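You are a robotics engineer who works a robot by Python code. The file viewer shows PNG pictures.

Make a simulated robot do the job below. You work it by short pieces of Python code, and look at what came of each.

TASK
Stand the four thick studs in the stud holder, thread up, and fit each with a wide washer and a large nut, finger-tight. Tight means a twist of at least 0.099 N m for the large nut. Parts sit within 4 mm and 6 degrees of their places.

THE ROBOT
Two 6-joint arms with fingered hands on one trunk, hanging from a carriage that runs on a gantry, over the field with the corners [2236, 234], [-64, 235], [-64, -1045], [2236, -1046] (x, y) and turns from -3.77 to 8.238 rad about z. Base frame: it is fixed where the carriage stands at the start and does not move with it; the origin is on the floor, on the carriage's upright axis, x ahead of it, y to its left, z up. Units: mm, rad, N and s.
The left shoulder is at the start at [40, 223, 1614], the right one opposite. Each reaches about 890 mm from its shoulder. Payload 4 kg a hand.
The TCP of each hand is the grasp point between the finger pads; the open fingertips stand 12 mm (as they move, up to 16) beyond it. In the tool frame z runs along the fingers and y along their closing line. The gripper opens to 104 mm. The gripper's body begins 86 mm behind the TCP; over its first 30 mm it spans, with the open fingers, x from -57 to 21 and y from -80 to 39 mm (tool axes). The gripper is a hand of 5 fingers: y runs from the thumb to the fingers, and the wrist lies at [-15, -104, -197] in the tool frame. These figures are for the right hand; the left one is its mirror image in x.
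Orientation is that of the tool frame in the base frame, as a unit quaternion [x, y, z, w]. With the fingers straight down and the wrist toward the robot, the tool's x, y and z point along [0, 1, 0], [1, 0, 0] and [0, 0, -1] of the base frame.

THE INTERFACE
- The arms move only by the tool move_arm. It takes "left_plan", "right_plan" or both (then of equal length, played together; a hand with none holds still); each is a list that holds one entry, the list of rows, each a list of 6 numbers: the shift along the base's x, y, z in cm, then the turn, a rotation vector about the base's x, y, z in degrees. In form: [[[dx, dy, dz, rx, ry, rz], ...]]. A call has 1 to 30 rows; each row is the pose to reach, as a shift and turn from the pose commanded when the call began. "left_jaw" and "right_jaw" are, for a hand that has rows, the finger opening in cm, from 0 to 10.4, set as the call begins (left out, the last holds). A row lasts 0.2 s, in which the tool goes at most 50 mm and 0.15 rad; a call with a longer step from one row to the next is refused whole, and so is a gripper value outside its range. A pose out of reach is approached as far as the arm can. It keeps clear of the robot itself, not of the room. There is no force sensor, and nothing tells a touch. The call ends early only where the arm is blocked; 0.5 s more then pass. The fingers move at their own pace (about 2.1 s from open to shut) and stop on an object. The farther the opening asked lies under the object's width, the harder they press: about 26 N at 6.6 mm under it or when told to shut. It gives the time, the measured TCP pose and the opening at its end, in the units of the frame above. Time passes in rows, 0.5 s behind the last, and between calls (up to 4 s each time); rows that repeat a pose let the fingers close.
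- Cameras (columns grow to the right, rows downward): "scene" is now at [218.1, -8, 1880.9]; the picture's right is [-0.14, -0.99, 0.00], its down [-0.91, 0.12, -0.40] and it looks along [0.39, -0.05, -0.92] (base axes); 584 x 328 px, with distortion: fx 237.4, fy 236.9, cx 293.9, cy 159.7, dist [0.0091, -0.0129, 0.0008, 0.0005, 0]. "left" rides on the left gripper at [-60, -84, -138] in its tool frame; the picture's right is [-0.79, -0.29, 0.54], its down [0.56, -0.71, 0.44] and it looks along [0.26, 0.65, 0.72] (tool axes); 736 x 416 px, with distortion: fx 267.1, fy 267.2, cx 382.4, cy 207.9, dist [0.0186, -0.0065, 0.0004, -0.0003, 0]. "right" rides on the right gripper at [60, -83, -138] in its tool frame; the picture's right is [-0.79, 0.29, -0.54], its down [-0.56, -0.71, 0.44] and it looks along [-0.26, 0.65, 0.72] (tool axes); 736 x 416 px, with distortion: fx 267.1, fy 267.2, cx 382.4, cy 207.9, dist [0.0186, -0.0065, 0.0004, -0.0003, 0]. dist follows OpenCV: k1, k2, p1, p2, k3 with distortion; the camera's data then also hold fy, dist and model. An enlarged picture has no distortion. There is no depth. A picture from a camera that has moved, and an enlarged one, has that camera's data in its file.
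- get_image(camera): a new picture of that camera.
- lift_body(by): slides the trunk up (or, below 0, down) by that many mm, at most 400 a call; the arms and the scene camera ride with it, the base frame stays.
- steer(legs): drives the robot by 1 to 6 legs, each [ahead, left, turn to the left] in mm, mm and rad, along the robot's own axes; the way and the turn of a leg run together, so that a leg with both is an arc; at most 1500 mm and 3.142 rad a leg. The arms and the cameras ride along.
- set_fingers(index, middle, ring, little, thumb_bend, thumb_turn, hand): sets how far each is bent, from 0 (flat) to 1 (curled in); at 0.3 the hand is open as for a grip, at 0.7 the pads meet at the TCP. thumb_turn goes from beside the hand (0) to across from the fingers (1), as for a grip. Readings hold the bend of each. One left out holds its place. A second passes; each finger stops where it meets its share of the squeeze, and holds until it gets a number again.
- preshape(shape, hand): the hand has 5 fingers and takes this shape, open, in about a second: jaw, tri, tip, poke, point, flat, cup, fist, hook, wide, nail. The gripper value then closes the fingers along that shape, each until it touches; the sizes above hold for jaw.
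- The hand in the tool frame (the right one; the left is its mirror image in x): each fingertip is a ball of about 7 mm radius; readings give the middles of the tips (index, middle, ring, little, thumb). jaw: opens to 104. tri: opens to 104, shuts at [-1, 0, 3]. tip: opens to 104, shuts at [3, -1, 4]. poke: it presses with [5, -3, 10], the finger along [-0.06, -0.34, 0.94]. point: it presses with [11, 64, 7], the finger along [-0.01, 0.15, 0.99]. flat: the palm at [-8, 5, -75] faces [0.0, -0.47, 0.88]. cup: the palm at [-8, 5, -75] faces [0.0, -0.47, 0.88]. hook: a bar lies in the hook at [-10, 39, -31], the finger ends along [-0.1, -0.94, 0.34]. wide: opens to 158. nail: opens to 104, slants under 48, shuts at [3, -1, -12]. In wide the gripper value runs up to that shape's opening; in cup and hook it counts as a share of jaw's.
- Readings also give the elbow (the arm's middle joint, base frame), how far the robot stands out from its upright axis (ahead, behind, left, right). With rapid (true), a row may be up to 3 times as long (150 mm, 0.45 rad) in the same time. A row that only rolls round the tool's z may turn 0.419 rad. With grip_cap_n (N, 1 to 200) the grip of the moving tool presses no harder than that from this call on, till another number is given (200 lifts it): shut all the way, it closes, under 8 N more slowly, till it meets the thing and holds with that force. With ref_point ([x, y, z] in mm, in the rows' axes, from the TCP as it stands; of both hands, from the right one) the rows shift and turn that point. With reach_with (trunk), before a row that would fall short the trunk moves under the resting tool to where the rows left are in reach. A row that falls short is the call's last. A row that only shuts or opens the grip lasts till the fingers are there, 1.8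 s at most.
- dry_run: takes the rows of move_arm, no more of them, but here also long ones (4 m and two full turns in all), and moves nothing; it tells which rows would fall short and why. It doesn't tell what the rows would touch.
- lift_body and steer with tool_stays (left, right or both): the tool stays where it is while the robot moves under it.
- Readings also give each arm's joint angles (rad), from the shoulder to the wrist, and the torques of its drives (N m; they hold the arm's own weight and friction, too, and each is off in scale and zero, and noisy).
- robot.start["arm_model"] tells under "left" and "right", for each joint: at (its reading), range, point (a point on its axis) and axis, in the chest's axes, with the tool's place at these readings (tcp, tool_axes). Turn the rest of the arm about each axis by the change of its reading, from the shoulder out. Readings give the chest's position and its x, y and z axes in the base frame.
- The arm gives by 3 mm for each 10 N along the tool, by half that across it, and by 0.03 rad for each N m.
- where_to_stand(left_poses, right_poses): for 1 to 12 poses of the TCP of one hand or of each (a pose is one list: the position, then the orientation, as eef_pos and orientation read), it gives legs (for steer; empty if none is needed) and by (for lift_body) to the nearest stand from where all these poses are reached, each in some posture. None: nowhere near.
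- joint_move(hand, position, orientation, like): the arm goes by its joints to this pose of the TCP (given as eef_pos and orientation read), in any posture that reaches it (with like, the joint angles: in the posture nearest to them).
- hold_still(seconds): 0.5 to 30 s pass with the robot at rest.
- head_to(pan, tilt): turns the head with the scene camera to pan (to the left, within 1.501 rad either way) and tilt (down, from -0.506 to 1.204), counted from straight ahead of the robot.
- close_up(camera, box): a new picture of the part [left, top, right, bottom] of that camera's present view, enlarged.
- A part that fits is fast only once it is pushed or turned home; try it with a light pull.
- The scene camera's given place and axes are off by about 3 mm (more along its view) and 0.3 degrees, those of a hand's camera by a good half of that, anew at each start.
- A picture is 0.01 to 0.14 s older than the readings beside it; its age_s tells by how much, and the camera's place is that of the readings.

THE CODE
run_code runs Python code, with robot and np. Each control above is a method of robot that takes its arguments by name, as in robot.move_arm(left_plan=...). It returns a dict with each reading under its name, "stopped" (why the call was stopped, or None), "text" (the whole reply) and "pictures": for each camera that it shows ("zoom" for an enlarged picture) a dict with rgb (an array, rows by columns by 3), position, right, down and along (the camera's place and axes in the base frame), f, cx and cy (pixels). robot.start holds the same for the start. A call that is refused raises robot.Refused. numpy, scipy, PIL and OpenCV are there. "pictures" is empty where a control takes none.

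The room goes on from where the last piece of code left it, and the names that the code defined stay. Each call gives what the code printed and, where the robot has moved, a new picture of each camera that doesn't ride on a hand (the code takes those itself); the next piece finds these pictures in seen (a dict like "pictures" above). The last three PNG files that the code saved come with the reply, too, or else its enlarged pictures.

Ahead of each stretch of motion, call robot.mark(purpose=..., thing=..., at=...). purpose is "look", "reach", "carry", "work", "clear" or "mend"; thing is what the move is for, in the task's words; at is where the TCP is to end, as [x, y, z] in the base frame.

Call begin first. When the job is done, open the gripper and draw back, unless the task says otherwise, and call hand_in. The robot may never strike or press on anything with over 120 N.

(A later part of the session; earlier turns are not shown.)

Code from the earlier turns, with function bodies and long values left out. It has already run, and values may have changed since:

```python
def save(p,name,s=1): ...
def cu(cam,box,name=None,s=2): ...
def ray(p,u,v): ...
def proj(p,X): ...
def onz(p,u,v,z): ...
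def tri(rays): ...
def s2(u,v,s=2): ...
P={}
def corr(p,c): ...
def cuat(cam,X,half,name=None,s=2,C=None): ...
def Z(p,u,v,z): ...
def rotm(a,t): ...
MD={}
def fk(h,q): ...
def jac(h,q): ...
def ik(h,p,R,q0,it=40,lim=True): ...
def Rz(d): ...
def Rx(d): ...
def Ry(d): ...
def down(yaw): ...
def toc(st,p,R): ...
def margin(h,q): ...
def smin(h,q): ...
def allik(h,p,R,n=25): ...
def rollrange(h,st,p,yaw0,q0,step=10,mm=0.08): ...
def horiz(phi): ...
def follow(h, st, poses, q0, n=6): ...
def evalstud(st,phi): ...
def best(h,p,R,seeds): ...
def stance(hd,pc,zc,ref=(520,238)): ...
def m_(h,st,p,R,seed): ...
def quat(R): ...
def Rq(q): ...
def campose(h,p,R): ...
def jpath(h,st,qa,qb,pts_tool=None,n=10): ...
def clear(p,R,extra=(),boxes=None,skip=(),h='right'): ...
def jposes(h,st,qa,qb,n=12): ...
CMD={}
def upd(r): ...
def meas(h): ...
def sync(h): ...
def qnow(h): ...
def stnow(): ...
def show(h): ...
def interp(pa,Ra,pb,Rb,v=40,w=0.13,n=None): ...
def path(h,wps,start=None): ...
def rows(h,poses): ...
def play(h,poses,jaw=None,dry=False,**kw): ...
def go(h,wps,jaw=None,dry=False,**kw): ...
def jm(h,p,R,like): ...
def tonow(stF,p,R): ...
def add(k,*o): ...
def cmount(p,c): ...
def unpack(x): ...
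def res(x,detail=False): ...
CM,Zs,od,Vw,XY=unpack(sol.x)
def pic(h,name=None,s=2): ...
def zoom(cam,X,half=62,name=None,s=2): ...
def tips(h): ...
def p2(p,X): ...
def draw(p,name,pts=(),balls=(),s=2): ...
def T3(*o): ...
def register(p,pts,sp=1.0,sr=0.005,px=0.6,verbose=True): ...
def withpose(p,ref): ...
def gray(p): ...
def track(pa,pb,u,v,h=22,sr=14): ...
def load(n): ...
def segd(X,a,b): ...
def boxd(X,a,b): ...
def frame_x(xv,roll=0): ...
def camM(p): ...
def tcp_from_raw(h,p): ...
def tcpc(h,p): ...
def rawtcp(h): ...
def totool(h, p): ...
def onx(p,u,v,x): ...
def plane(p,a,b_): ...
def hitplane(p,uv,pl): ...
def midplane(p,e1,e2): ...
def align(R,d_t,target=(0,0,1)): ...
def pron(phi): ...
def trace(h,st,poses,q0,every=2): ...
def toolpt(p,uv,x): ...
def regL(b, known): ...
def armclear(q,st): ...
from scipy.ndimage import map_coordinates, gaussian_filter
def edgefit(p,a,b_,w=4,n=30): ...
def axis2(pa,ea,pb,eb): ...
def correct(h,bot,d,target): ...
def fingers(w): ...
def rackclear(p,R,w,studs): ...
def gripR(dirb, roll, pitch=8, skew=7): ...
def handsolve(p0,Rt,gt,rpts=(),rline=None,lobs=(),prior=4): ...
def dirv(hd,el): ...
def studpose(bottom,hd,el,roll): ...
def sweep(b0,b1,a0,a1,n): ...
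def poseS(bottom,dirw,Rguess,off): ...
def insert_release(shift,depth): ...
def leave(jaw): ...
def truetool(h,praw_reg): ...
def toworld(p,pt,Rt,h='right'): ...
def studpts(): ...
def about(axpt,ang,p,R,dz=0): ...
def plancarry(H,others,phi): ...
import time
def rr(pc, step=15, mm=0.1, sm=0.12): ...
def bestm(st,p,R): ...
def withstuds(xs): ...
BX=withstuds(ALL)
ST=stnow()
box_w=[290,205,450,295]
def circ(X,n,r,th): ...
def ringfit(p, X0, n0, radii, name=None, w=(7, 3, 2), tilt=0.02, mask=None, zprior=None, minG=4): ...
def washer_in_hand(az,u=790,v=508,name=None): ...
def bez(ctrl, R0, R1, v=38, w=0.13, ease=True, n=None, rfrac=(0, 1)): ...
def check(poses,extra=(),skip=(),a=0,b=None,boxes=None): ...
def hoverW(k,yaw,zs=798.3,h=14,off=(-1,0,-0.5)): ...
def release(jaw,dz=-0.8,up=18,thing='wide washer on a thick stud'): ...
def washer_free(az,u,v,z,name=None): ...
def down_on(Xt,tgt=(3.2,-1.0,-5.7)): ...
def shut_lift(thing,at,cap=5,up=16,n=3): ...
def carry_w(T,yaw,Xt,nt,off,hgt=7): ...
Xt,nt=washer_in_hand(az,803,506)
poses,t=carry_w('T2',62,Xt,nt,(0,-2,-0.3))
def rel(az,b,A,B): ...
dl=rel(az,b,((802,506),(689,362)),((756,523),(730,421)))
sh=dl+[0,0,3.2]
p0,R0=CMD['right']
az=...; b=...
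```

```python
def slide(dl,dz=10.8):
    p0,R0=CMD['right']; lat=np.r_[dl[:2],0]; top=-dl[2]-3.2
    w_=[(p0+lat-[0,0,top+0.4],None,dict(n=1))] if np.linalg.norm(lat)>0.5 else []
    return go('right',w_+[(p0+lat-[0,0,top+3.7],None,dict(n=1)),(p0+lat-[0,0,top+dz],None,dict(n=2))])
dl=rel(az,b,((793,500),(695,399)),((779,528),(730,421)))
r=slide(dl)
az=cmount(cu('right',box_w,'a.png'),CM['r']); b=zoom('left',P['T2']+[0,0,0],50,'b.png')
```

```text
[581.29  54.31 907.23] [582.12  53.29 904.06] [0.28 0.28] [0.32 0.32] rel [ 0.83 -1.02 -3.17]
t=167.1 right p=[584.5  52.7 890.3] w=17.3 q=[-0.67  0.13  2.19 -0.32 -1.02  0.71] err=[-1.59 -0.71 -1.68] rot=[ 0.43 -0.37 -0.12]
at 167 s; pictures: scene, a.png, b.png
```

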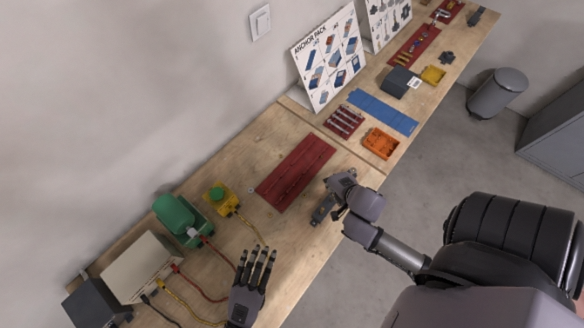

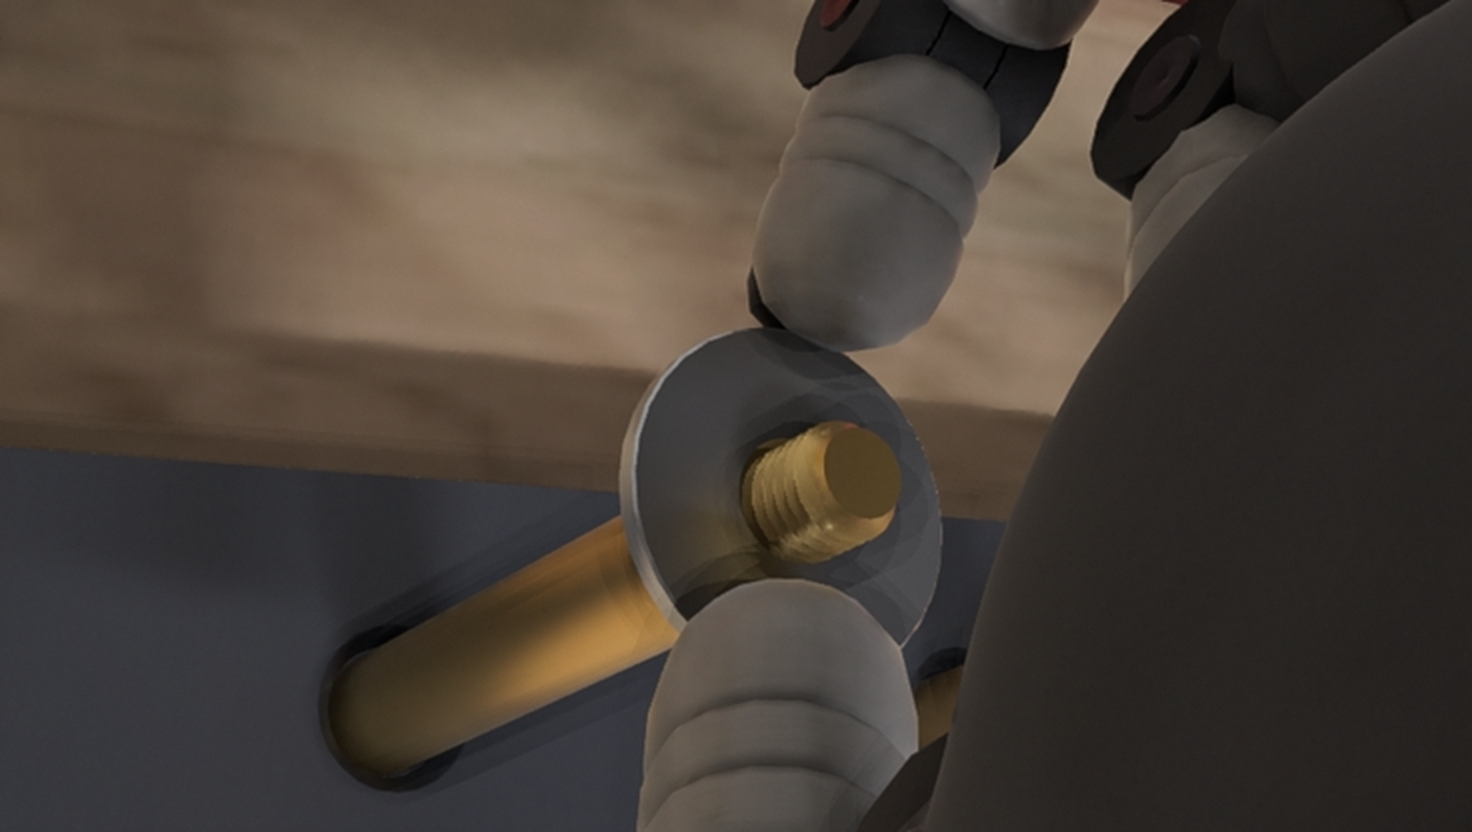

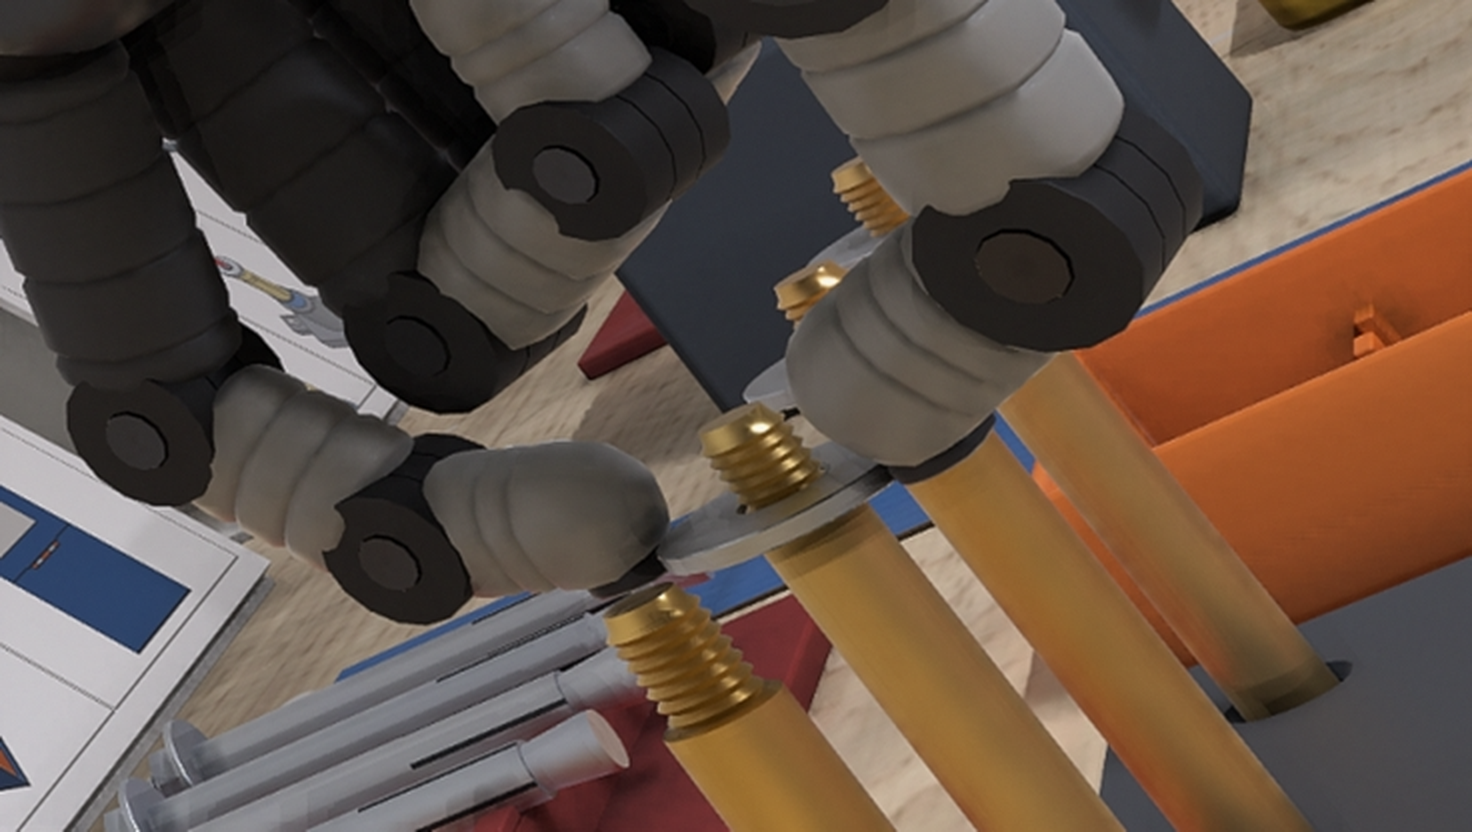

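```python
r=release(34,dz=-0.2)
pf,Rf=hoverW('W1',62); p0,R0=CMD['right']
poses=bez([p0,p0+[-10,50,15],pf+[30,-50,90],pf+[0,0,55],pf],R0,Rf,v=45)
t=check(poses,a=1,b=-1); print(clear(pf-[0,0,14],Rf,boxes=BX,skip=('table',)))
if t[0]>0.05:
    robot.mark(purpose='reach',thing='wide washer',at=(pf-[0,0,14]).round().tolist())
    r=play('right',poses); az=cmount(cu('right',box_w,'a.png'),CM['r']); b=zoom('left',P['T2']+[0,0,0],50,'b.png')
```

```text
t=169.1 right p=[584.   54.1 909.9] w=35.1 q=[-0.68  0.14  2.25 -0.3  -1.08  0.7 ] err=[-2.09  0.69  0.12] rot=[ 0.37 -0.12 -0.24]
9 rows; margin,smin,step (0.13, np.float64(0.315), np.float64(0.21)) clear (29.9, 'stud522', (np.float64(0.0), np.float64(-36.0), np.float64(-20.0)))
(21.5, 'rack', (np.float64(0.0), np.float64(-36.0), np.float64(-20.0)))
t=170.5 right p=[505.7 194.2 898.9] w=35.1 q=[-0.2  -0.2   1.93 -0.5  -1.16  0.48] err=[  71.53 -118.62   89.1 ] rot=[-1.22 -0.64 -0.24]
at 171 s; pictures: scene, a.png, b.png
```

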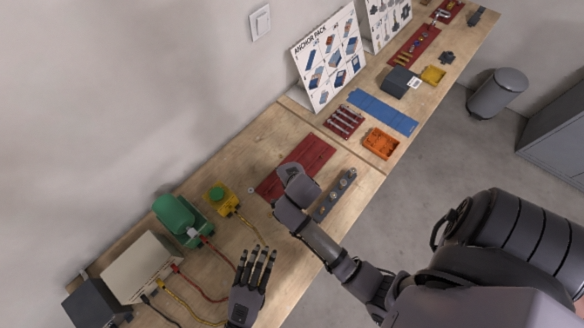

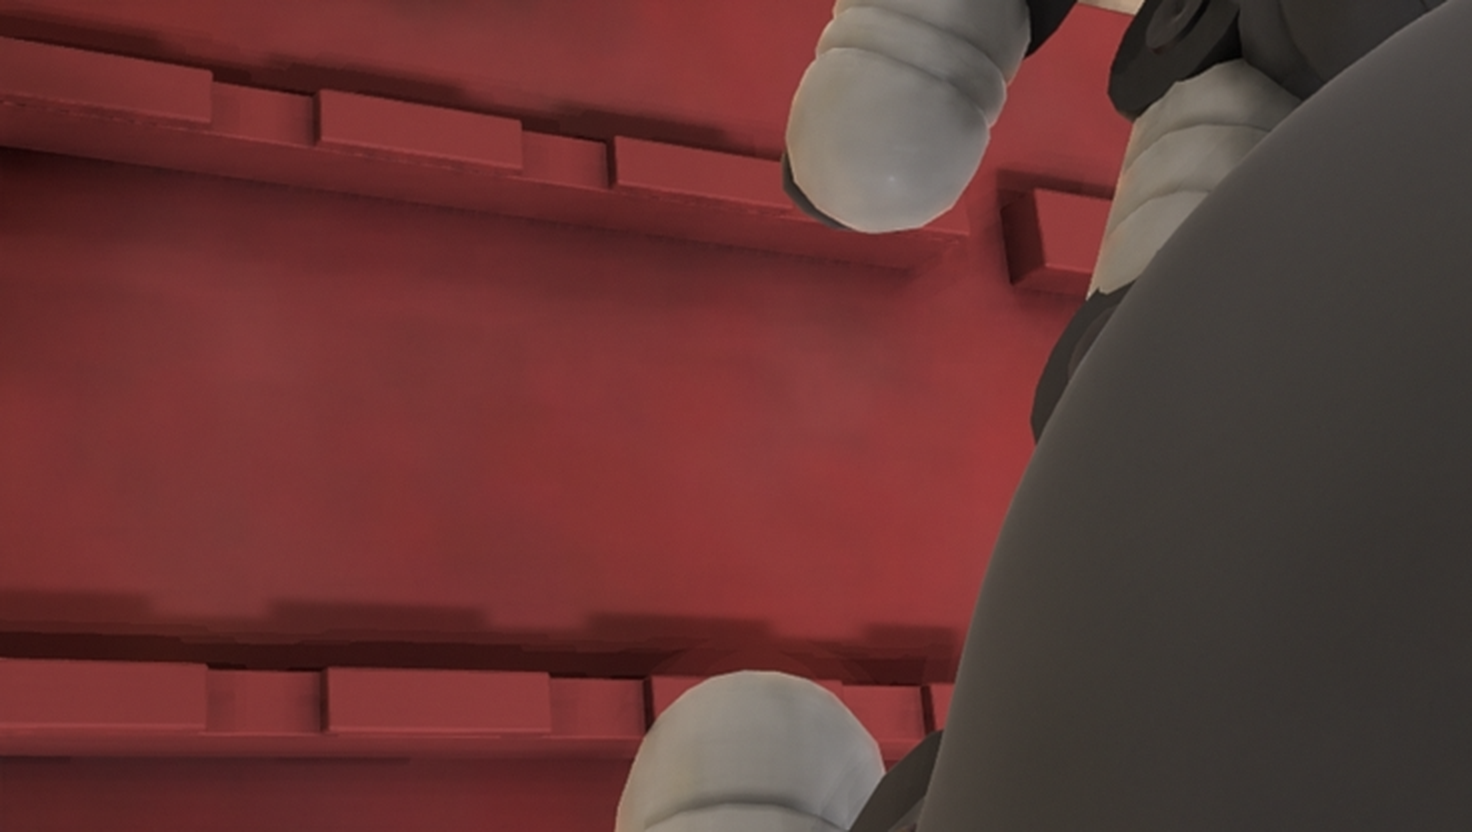

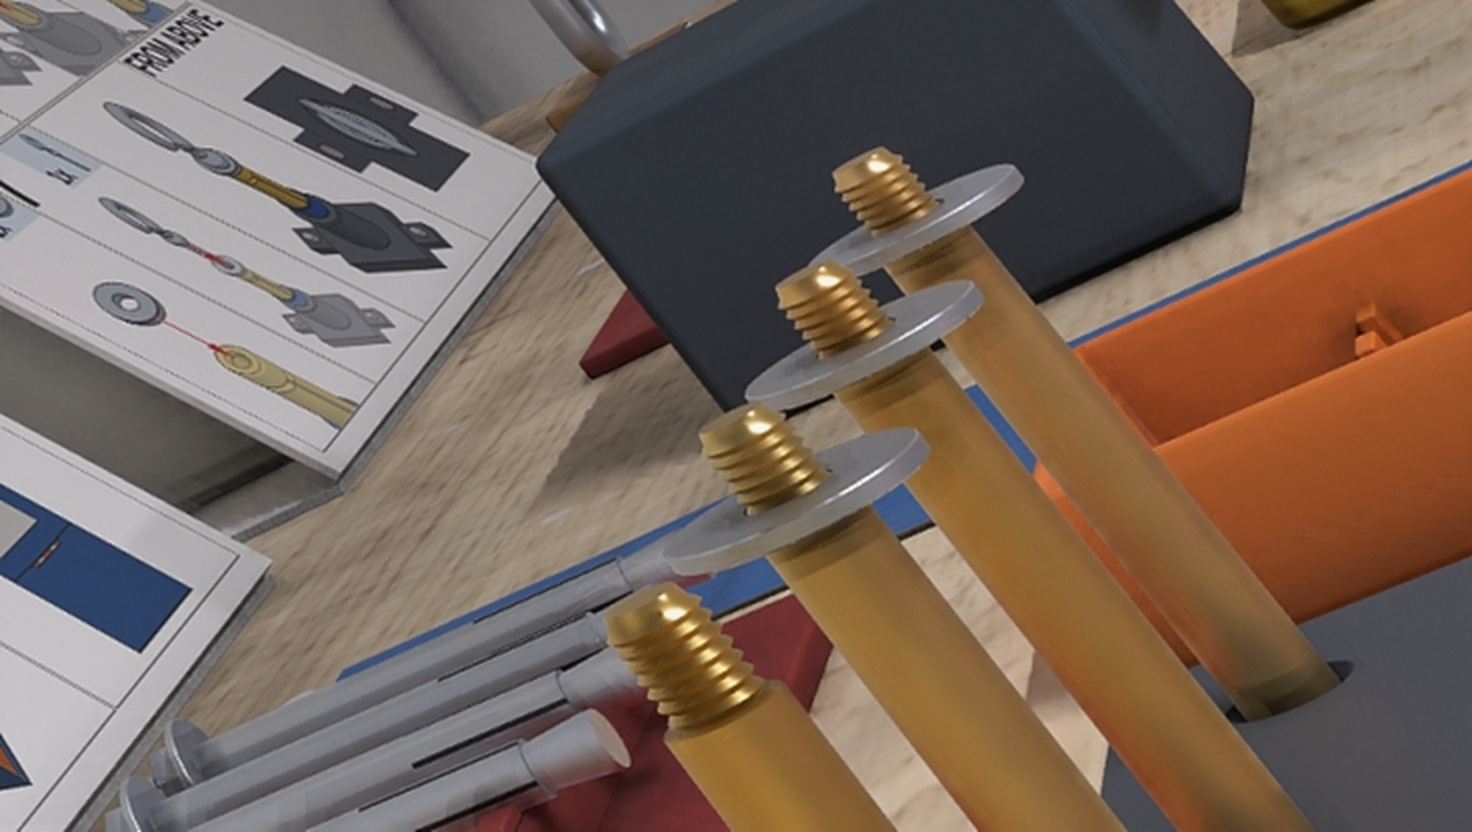

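```python
print(r['text'][:1500]); print(np.array([p for p,R in poses]).round())
```

```text
t: 170.5
left_eef_pos: [282.7, 65.3, 994.5]
left_orientation: [0.474, 0.699, 0.443, 0.301]
left_gripper_width: 103.9
left_shape: jaw
left_bend: [0.3, 0.3, 0.3, 0.3, 0.3, 0.98]
left_fingertips: [[-11.7, 57.4, 2.8], [10.0, 59.3, 4.0], [31.0, 59.0, -0.2], [54.7, 54.6, -18.2], [0.0, -58.5, 2.3]]
left_joint angles: [-0.49, -0.166, 0.0, 2.032, 1.649, -1.304, -1.663]
left_joint torques: [0.97, -2.73, -0.01, 6.43, 1.34, -0.14, 0.02]
left_elbow: [83.9, -309.0, 1083.3]
right_eef_pos: [505.7, 194.2, 898.9]
right_orientation: [0.244, 0.97, -0.009, 0.008]
right_gripper_width: 35.1
right_shape: nail
right_bend: [0.68, 0.93, 0.95, 0.96, 0.48, 1.0]
right_fingertips: [[9.2, 22.5, -12.2], [-9.5, -4.5, -46.7], [-26.7, -7.3, -55.5], [-41.5, -10.0, -62.5], [1.5, -24.8, -12.8]]
right_joint angles: [-0.199, -0.202, 0.0, 1.932, -0.496, -1.164, 0.476]
right_joint torques: [4.05, -1.65, -0.09, 7.61, -1.14, 0.59, 0.07]
right_elbow: [400.8, -204.7, 1060.0]
right hand out of reach, approached as far as the arm can: row 5 (row 5: the arm would meet the robot's body; short by 29.0 mm and 0.0 rad)
right joints allow a turn about the tool's z of: [0.0, -2.443]
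trunk travel left (down, up): [-571.0, 229.0]
robot x, y, heading: [246.2, -210.5, 1.594]
stands out: [465.0, 155.0, 287.0, 335.0]
chest position: [246.2, -211.1, 1397.3]
chest axes: [[-0.024, 0.9997, -0.0003], [-0.9997, -0.024, -0.0002], [-0.0002, 0.0003, 1.0]]
head pan, tilt: [-0.901, 1.1]
[[579.  74. 913.]
 [560. 112. 913.]
 [538. 150. 909.]
 [516. 186. 903.]
 [493. 222. 893.]
 [470. 256. 880.]
 [450. 289. 860.]
 [435. 311. 827.]
 [434. 313. 810.]]
at 171 s; pictures: none, as the robot has not moved
```

```python
sync('right'); p0,R0=CMD['right']
def dry(poses):
    r=robot.dry_run(right_plan=[rows('right',poses)]); return r['text']
for yaw in (62,70):
    pf,Rf=hoverW('W1',yaw)
    poses=bez([p0,p0+[15,60,-10],[490,320,880],pf+[0,0,45],pf],R0,Rf,v=40)+[(pf-[0,0,15],Rf)]
    print(trace('right',ST,poses,qnow('right'),1)[:3]); print(dry(poses))
```

```text
   0 [509. 210. 896.] [-0.16 -0.18  1.89 -0.49 -1.17  0.49] True
   1 [507. 243. 890.] [-0.07 -0.16  1.78 -0.48 -1.15  0.52] True
   2 [496. 273. 882.] [ 0.01 -0.17  1.66 -0.51 -1.12  0.56] True
   3 [477. 297. 870.] [ 0.08 -0.2   1.53 -0.56 -1.07  0.6 ] True
   4 [453. 310. 851.] [ 0.12 -0.24  1.4  -0.62 -1.    0.68] True
   5 [436. 313. 823.] [ 0.13 -0.25  1.28 -0.69 -0.91  0.77] True
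   6 [434. 313. 810.] [ 0.14 -0.24  1.22 -0.71 -0.87  0.81] True
   7 [434. 313. 795.] [ 0.15 -0.23  1.16 -0.73 -0.82  0.85] True
(0.15, np.float64(0.301), np.float64(0.13))
right hand would fall short: row 5, 6, 7, 8 (row 5: the arm would meet the robot's body; short by 29.0 mm and 0.0 rad; another posture of the arm reaches the last pose; with reach_with the robot looks for a place from which the rows are in reach)
right fingertips at the last pose, as now bent (base frame): [[439.0, 340.0, 807.0], [442.0, 308.0, 841.0], [455.0, 297.0, 850.0], [468.0, 287.0, 856.0], [422.0, 294.0, 807.0]]
   0 [509. 210. 896.] [-0.16 -0.18  1.89 -0.48 -1.17  0.48] True
   1 [507. 243. 890.] [-0.07 -0.15  1.79 -0.45 -1.15  0.48] True
   2 [496. 273. 882.] [ 0.01 -0.16  1.68 -0.46 -1.11  0.49] True
   3 [477. 297. 870.] [ 0.07 -0.19  1.56 -0.49 -1.05  0.5 ] True
   4 [453. 311. 851.] [ 0.11 -0.22  1.44 -0.53 -0.98  0.54] True
   5 [436. 313. 823.] [ 0.12 -0.23  1.32 -0.58 -0.88  0.58] True
   6 [434. 313. 810.] [ 0.12 -0.23  1.27 -0.58 -0.83  0.61] True
   7 [434. 313. 795.] [ 0.13 -0.22  1.2  -0.6  -0.78  0.65] True
(0.17, np.float64(0.3), np.float64(0.12))
right hand would fall short: row 5, 6, 7, 8 (row 5: the arm would meet the robot's body; short by 12.0 mm and 0.017 rad; the last pose is in reach with the trunk moved by 50.0 mm; with reach_with the robot looks for a place from which the rows are in reach)
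right fingertips at the last pose, as now bent (base frame): [[435.0, 341.0, 807.0], [443.0, 309.0, 841.0], [457.0, 301.0, 850.0], [471.0, 292.0, 856.0], [426.0, 293.0, 807.0]]
at 171 s; pictures: scene
```

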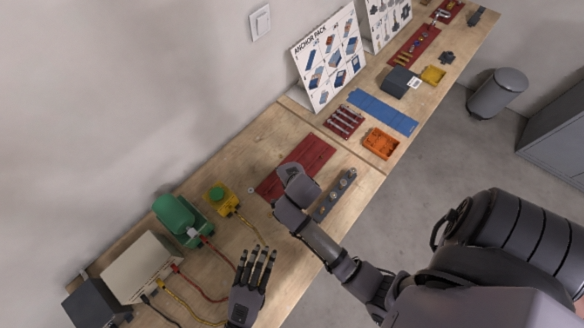

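```python
MD['right']['rng'][1,0]=-0.27   # with the 0.08 margin: q2 >= -0.19
t0=time.time(); out=[]
for hd in (91.4,100,110):
  for X in (170,190,205,220):
    for Y in (-211,-250):
      for Zc in (1460,1490):
        st=(X,Y,Zc,hd)
        R_=[rr(toc(st,P[h]+[0,0,60],np.eye(3))[0],step=10,mm=0.08,sm=0.1) for h in('H1','H2','H3','H4')]
        n3=max(m_('right',st,np.r_[P['N3'][:2],795],down(y),np.array([0.6,0.3,0.6,-1,-0.8,1]))[0] for y in (15,30,45))
        w1=bestm((X,Y,1397,hd),P['W1']-[0,0,4],down(65))
        out.append((min(x[0] for x in R_),st,[(x[1],x[2],float(x[3]) if len(x)>3 else 0) for x in R_],round(float(n3),2),round(float(w1[1][1]),2)))
for o in sorted(out,key=lambda o:-o[0])[:26]: print(o)
print(time.time()-t0)
```

```text
(270, (170, -211, 1490, 91.4), [(-140, 130, 1.4), (-140, 130, 1.8), (-150, 140, 2.3), (-170, 150, 3.1)], -1.0, -0.09)
(270, (170, -250, 1490, 91.4), [(-140, 130, 1.4), (-140, 130, 1.7), (-150, 140, 2.0), (-180, 140, 2.5)], -1.0, -0.08)
(270, (190, -211, 1490, 91.4), [(-140, 130, 1.4), (-140, 130, 1.6), (-140, 140, 2.1), (-160, 150, 2.8)], -1.0, -0.13)
(270, (205, -211, 1490, 91.4), [(-140, 130, 1.3), (-140, 130, 1.5), (-140, 140, 2.0), (-150, 140, 2.6)], 0.08, -0.16)
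(260, (190, -250, 1490, 91.4), [(-140, 120, 1.3), (-140, 130, 1.5), (-150, 130, 1.9), (-170, 150, 2.3)], -1.0, -0.11)
(260, (205, -250, 1490, 91.4), [(-140, 120, 1.3), (-140, 130, 1.5), (-140, 130, 1.8), (-160, 140, 2.2)], -1.0, -0.14)
(260, (220, -250, 1490, 91.4), [(-140, 120, 1.3), (-140, 130, 1.4), (-140, 130, 1.7), (-150, 140, 2.1)], -1.0, -0.17)
(250, (170, -250, 1460, 91.4), [(-130, 120, 1.3), (-130, 120, 1.7), (-130, 130, 2.1), (-150, 130, 2.8)], -1.0, -0.08)
(250, (190, -250, 1460, 91.4), [(-130, 120, 1.2), (-130, 120, 1.5), (-130, 130, 2.0), (-140, 130, 2.6)], -1.0, -0.11)
(250, (205, -211, 1460, 91.4), [(-130, 120, 1.2), (-130, 130, 1.5), (-130, 130, 2.1), (-140, 140, 3.1)], 0.36, -0.16)
(250, (205, -250, 1460, 91.4), [(-130, 120, 1.1), (-130, 120, 1.4), (-130, 130, 1.9), (-140, 130, 2.4)], -1.0, -0.14)
(190, (220, -211, 1490, 91.4), [(-70, 120, 1.3), (-140, 130, 1.5), (-140, 140, 1.9), (-150, 140, 2.5)], 0.13, -0.19)
(190, (220, -250, 1460, 91.4), [(-70, 120, 1.1), (-130, 120, 1.3), (-130, 130, 1.7), (-140, 130, 2.2)], 0.09, -0.17)
(180, (220, -211, 1460, 91.4), [(-60, 120, 1.1), (-130, 130, 1.4), (-130, 130, 1.9), (-140, 140, 2.9)], 0.38, -0.19)
(120, (170, -211, 1490, 100), [(-140, 140, 1.8), (-150, 150, 2.7), (40, 160, 0.9), (20, 150, 0.8)], 0.23, 0.05)
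(120, (170, -250, 1490, 100), [(-140, 140, 1.7), (-140, 140, 2.3), (30, 150, 1.2), (20, 140, 1.0)], -1.0, 0.06)
(120, (190, -211, 1490, 100), [(-140, 140, 1.7), (-140, 150, 2.3), (40, 160, 0.9), (30, 150, 0.9)], 0.28, 0.0)
(120, (190, -250, 1490, 100), [(-140, 130, 1.6), (-140, 140, 2.1), (30, 150, 1.5), (30, 150, 1.0)], -1.0, 0.02)
(120, (205, -211, 1490, 100), [(-140, 140, 1.6), (-140, 140, 2.1), (40, 160, 0.9), (30, 160, 0.9)], 0.31, -0.03)
(120, (205, -250, 1490, 100), [(-140, 130, 1.5), (-140, 140, 1.9), (-150, 150, 2.8), (30, 150, 1.0)], -1.0, -0.01)
(120, (220, -250, 1490, 100), [(-140, 130, 1.4), (-140, 140, 1.8), (-150, 140, 2.5), (30, 150, 1.0)], -1.0, -0.04)
(120, (190, -211, 1490, 110), [(10, 150, 2.6), (50, 170, 0.9), (50, 170, 1.0), (40, 160, 0.9)], 0.43, 0.16)
(110, (170, -211, 1460, 91.4), [(-130, 130, 1.4), (-130, 130, 1.8), (-130, 130, 2.7), (30, 140, 1.1)], 0.3, -0.09)
(110, (190, -211, 1460, 91.4), [(-130, 120, 1.2), (-130, 130, 1.6), (-130, 130, 2.3), (30, 140, 1.5)], 0.34, -0.13)
(110, (170, -250, 1460, 100), [(-130, 130, 1.7), (-130, 140, 2.7), (40, 150, 1.0), (30, 150, 0.9)], 0.25, 0.06)
(110, (220, -211, 1490, 100), [(-140, 130, 1.5), (-140, 140, 1.9), (40, 150, 1.2), (30, 160, 0.9)], 0.33, -0.06)
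10.233482599258423
at 171 s; pictures: none, as the robot has not moved
```

```python
def ride(h0):
    global ST
    ST=stnow()
    for h in('left','right'):
        p,R=CMD[h]; A_=Rz(ST[3]-h0[3]); CMD[h]=(np.array(ST[:3])+A_@(p-np.array(h0[:3])),A_@R)
_play=play
def play(h,poses,jaw=None,dry=False,**kw):
    r=_play(h,poses,jaw,dry,**kw)
    if not dry and ('out of reach' in r['text'] or r.get('stopped')):
        print('!!',[l for l in r['text'].split('\n') if 'reach' in l or 'block' in l or 'stop' in l]); sync(h); r['short']=True
    return r
h0=stnow(); r=upd(robot.steer(legs=[[0,41,0]])); ride(h0); print(ST); show('right')
p0,R0=CMD['right']; pf,Rf=hoverW('W1',63)
poses=bez([p0,p0+[-5,60,-5],pf+[5,-8,55],pf+[0,0,30],pf],R0,Rf,v=42)
t=check(poses,a=1,b=-1); tx=dry(poses+[(pf-[0,0,15],Rf)]); print(tx[:200])
if 'short' not in tx:
    r=play('right',poses); az=cmount(cu('right',box_w,'a.png'),CM['r'])
```

```text
(206.6, -212.1, 1398.5, np.float64(91.37524719635515))
t=171.8 right p=[468.2 193.5 898.8] w=35.1 q=[-0.2  -0.2   1.93 -0.49 -1.16  0.48] err=[ 2.1  0.3 -1.3] rot=[ 0.11 -0.03  0.11]
6 rows; margin,smin,step (0.07, np.float64(0.331), np.float64(0.16)) clear (29.0, 'table', (np.float64(7.0), np.float64(10.0), np.float64(-12.0)))
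every row is in reach
right fingertips at the last pose, as now bent (base frame): [[439.0, 337.0, 806.0], [442.0, 305.0, 841.0], [455.0, 295.0, 850.0], [468.0, 285.0, 856.0], [423.0, 291.0, 807.0]]
t=173.6 right p=[435.5 313.8 808.4] w=35.1 q=[ 0.13 -0.15  1.26 -0.57 -0.87  0.73] err=[ 1.31  0.92 -1.4 ] rot=[0.16 0.2  0.29]
at 174 s; pictures: scene, a.png
```

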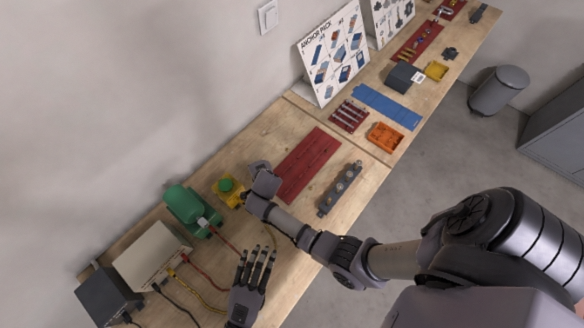

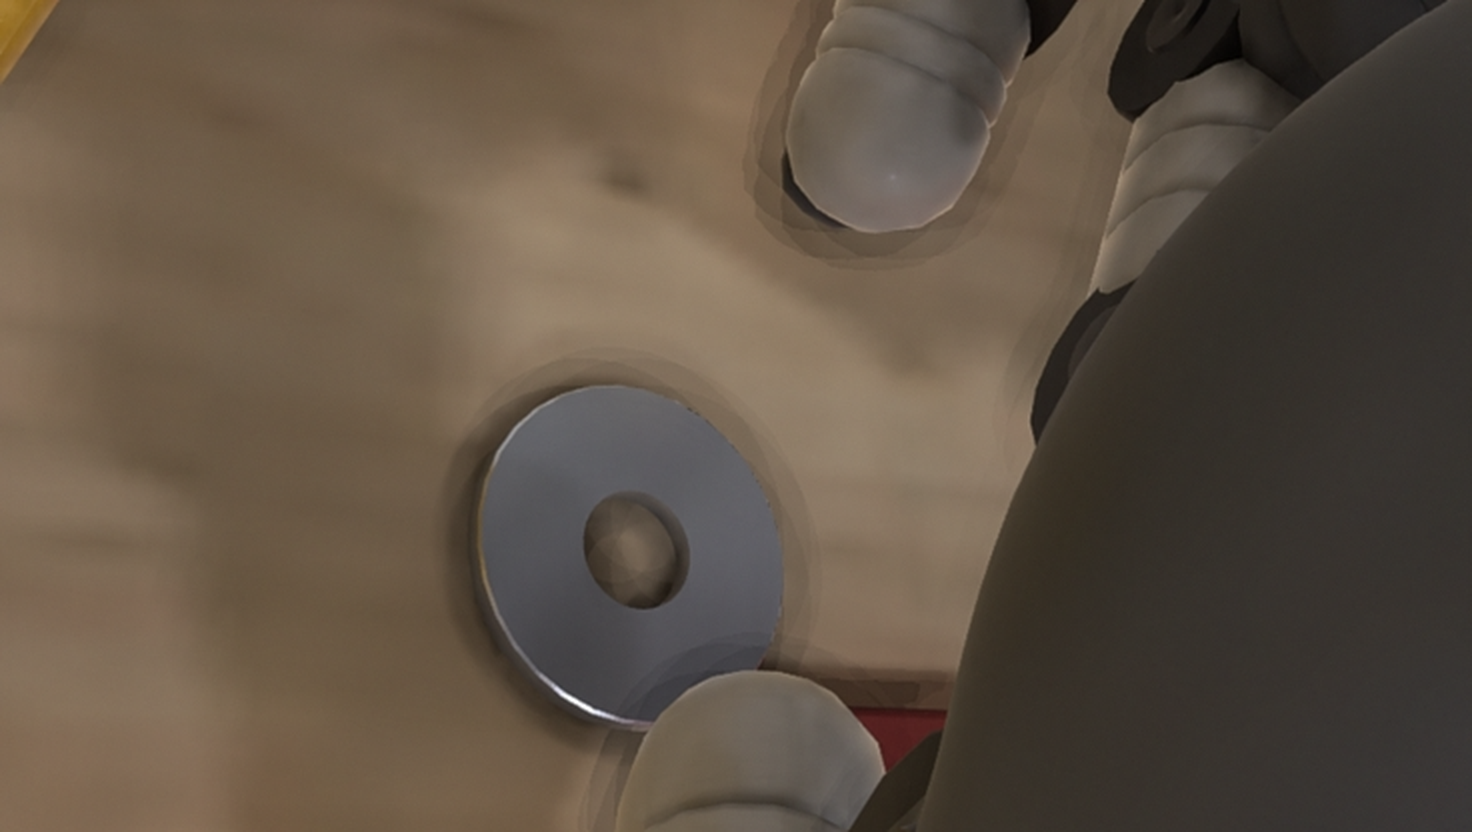

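```python
def findhole(az,u0,v0,rad=45):
    # rough centre of the washer's hole: best match of both rims over a grid of shifts
    gt=totool('right',az); im=gaussian_filter(az['rgb'].astype(float),(1,1,0)); g=np.sqrt(sum(np.hypot(*np.gradient(im[:,:,k]))**2 for k in range(3))); g=np.minimum(g,6)
    th=np.linspace(0,2*np.pi,60,endpoint=False); X=Z(gt,u0,v0,-5.4); uv=np.r_[proj(gt,circ(X,[0,0,-1],12,th)),proj(gt,circ(X,[0,0,-1],4.2,th))]
    best=max((map_coordinates(g,[uv[:,1]+dv/2,uv[:,0]+du/2],order=1).sum(),du,dv) for du in range(-rad,rad+1,3) for dv in range(-rad,rad+1,3))
    return u0+best[1],v0+best[2]
Xt,nt=washer_free(az,637,550,8.5)
r=down_on(Xt,(3.4,-1.0,-5.6))
az=cmount(cu('right',box_w,'a.png'),CM['r'])
Xt,nt=washer_free(az,*findhole(az,781,503),-5.3)
if np.abs(Xt-[3.3,-1,-5.4]).max()<1.5:
    r=shut_lift('wide washer to a thick stud',[526,52,892])
    az=cmount(cu('right',box_w,'a.png'),CM['r']); Xt,nt=washer_in_hand(az,*findhole(az,785,508))
    poses,t=carry_w('T1',72,Xt,nt,(1.5,-1,-0.8)); tx=dry(poses); print(tx[:150])
    if 12<r['right_gripper_width']<20 and 'short' not in tx and abs(Xt[2]+5.5)<2 and nt[2]<-0.99:
        r=play('right',poses)
        az=cmount(cu('right',box_w,'a.png'),CM['r']); b=zoom('left',P['T1']+[0,0,3],50,'b.png')
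```

```text
ring [ 6.61 -1.55  8.96] [ 0.01  0.01 -1.  ] n 128 med res 0.31
shift [ -3.11   0.97 -14.56]
t=174.4 right p=[432.3 314.3 794.9] w=35.2 q=[ 0.14 -0.15  1.19 -0.6  -0.82  0.77] err=[ 1.22  0.45 -0.34] rot=[0.16 0.2  0.29]
ring [ 2.47  0.86 -4.97] [ 0.01  0.   -1.  ] n 134 med res 0.25
at 174 s; pictures: scene, a.png
```

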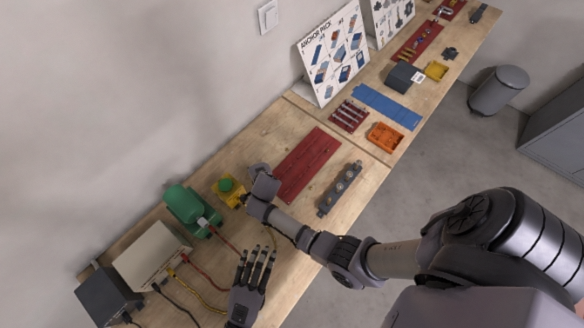

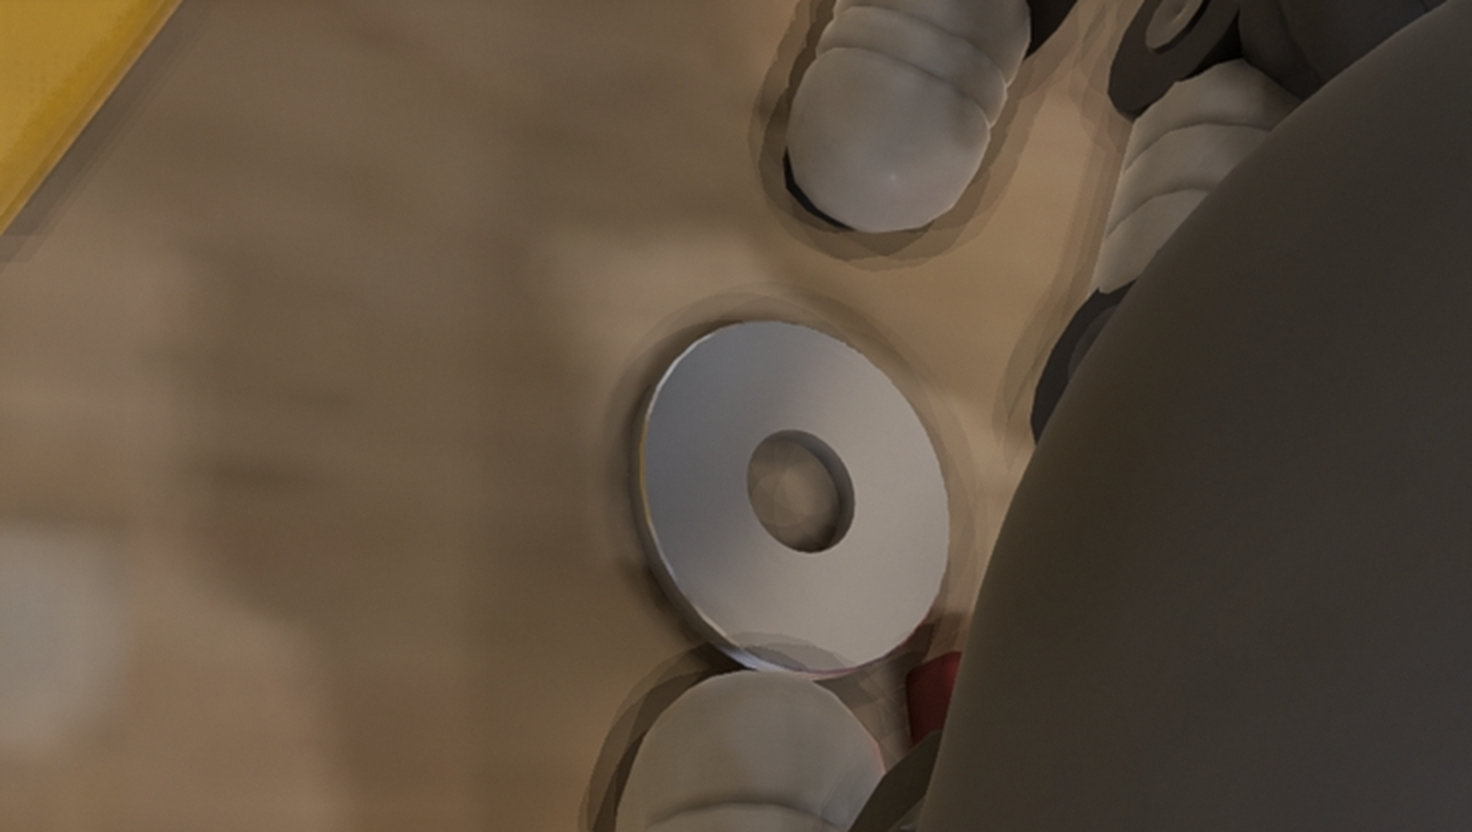

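```python
def shut_lift(thing,at,cap=5,up=16,n=3,sh=(0,0,0)):
    p0,R0=CMD['right']; p0=p0+R0@np.array(sh)
    r=play('right',[(p0,R0)]*n,jaw=0,grip_cap_n=cap)
    robot.mark(purpose='carry',thing=thing,at=at)
    r=go('right',[(p0+[0,0,up],None,dict(n=2))]); print(r['right_fingertips'][0],r['right_fingertips'][4]); return r
r=shut_lift('wide washer to a thick stud',[526,52,892],sh=(-1.3,1.3,0.5))
az=cmount(cu('right',box_w,'a.png'),CM['r']); Xt,nt=washer_in_hand(az,*findhole(az,785,508))
poses,t=carry_w('T1',72,Xt,nt,(1.5,-1,-0.8)); tx=dry(poses); print(tx[:150])
if 12<r['right_gripper_width']<20 and 'short' not in tx and abs(Xt[2]+5.5)<2 and nt[2]<-0.99:
    r=play('right',poses)
    az=cmount(cu('right',box_w,'a.png'),CM['r']); b=zoom('left',P['T1']+[0,0,3],50,'b.png')
```

```text
t=175.4 right p=[434.  315.2 793.8] w=19.9 q=[ 0.14 -0.15  1.19 -0.59 -0.82  0.77] err=[ 1.17  0.78 -0.94] rot=[0.22 0.42 0.18]
t=176.3 right p=[432.8 314.7 808.5] w=16.1 q=[ 0.13 -0.16  1.25 -0.58 -0.86  0.73] err=[-0.03  0.28 -2.24] rot=[0.22 0.42 0.18]
[6.6, 13.0, -12.3] [0.9, -19.2, -12.7]
ring [ 4.04 -0.94 -5.8 ] [-0.01 -0.   -1.  ] n 110 med res 0.2
12 rows; margin,smin,step (0.09, np.float64(0.28), np.float64(0.17)) clear (20.0, 'stud522', (np.float64(4.043933956976046), np.float64(-10.93707382588953), np.float64(-4.799487398952315)))
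every row is in reach
right fingertips at the last pose, as now bent (base frame): [[523.0, 68.0, 917.0], [534.0, 47.0, 958.0], [548.0, 39.0, 967.0], 
t=179.1 right p=[525.9  52.8 904.6] w=16.1 q=[-0.7   0.13  2.26 -0.21 -0.98  0.51] err=[ 0.7  -0.46 -1.65] rot=[ 0.13  0.07 -0.06]
at 179 s; pictures: scene, a.png, b.png
```

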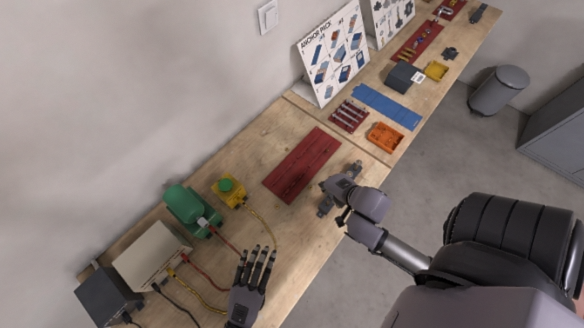

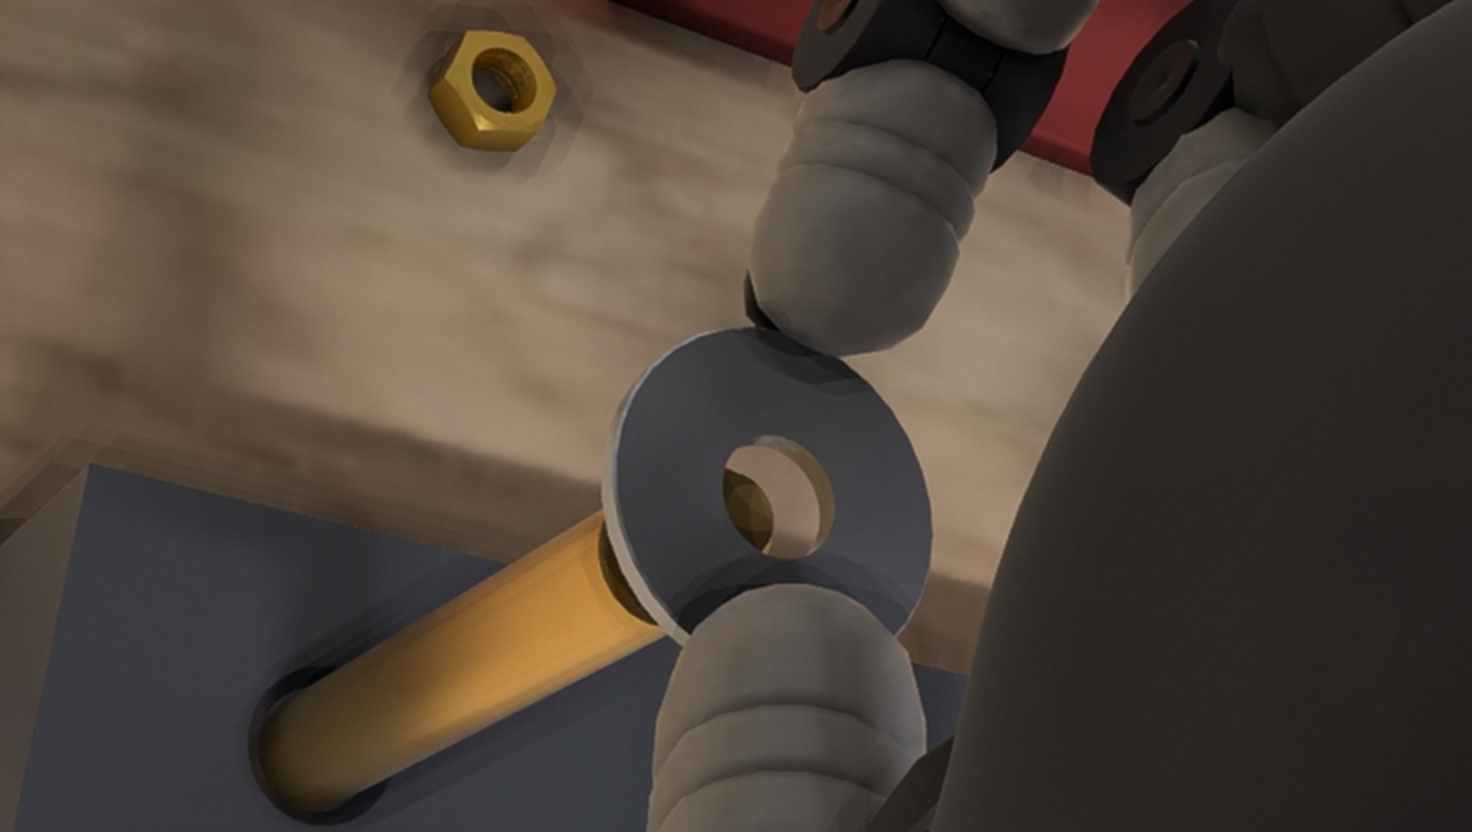

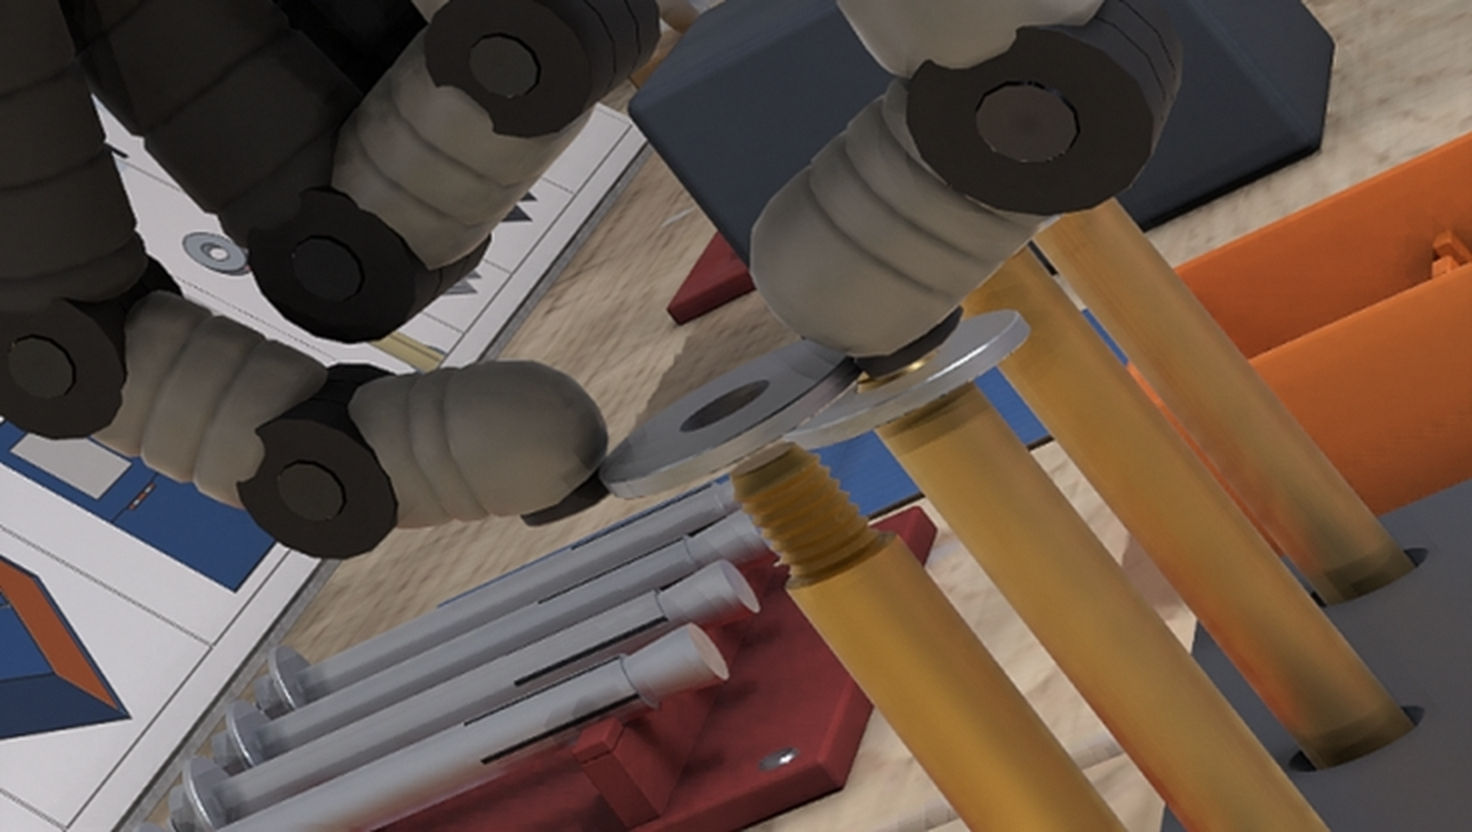

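```python
dl=rel(az,b,((779,496),(725,405)),((737,513),(764,459)))
if np.linalg.norm(dl[:2])<1.2:
    r=slide(dl)
else:
    p0,R0=CMD['right']; r=go('right',[(p0+dl+[0,0,3.2],None,dict(n=1))])
az=cmount(cu('right',box_w,'a.png'),CM['r']); b=zoom('left',P['T1']+[0,0,3],50,'b.png')
```

```text
[522.05  53.59 908.92] [521.98  53.88 903.57] [0.79 0.79] [0.92 0.92] rel [-0.07  0.29 -5.35]
t=180.1 right p=[526.6  54.  893. ] w=16.1 q=[-0.7   0.12  2.22 -0.22 -0.94  0.52] err=[ 1.47  0.45 -0.3 ] rot=[ 0.13  0.07 -0.06]
at 180 s; pictures: scene, a.png, b.png
```

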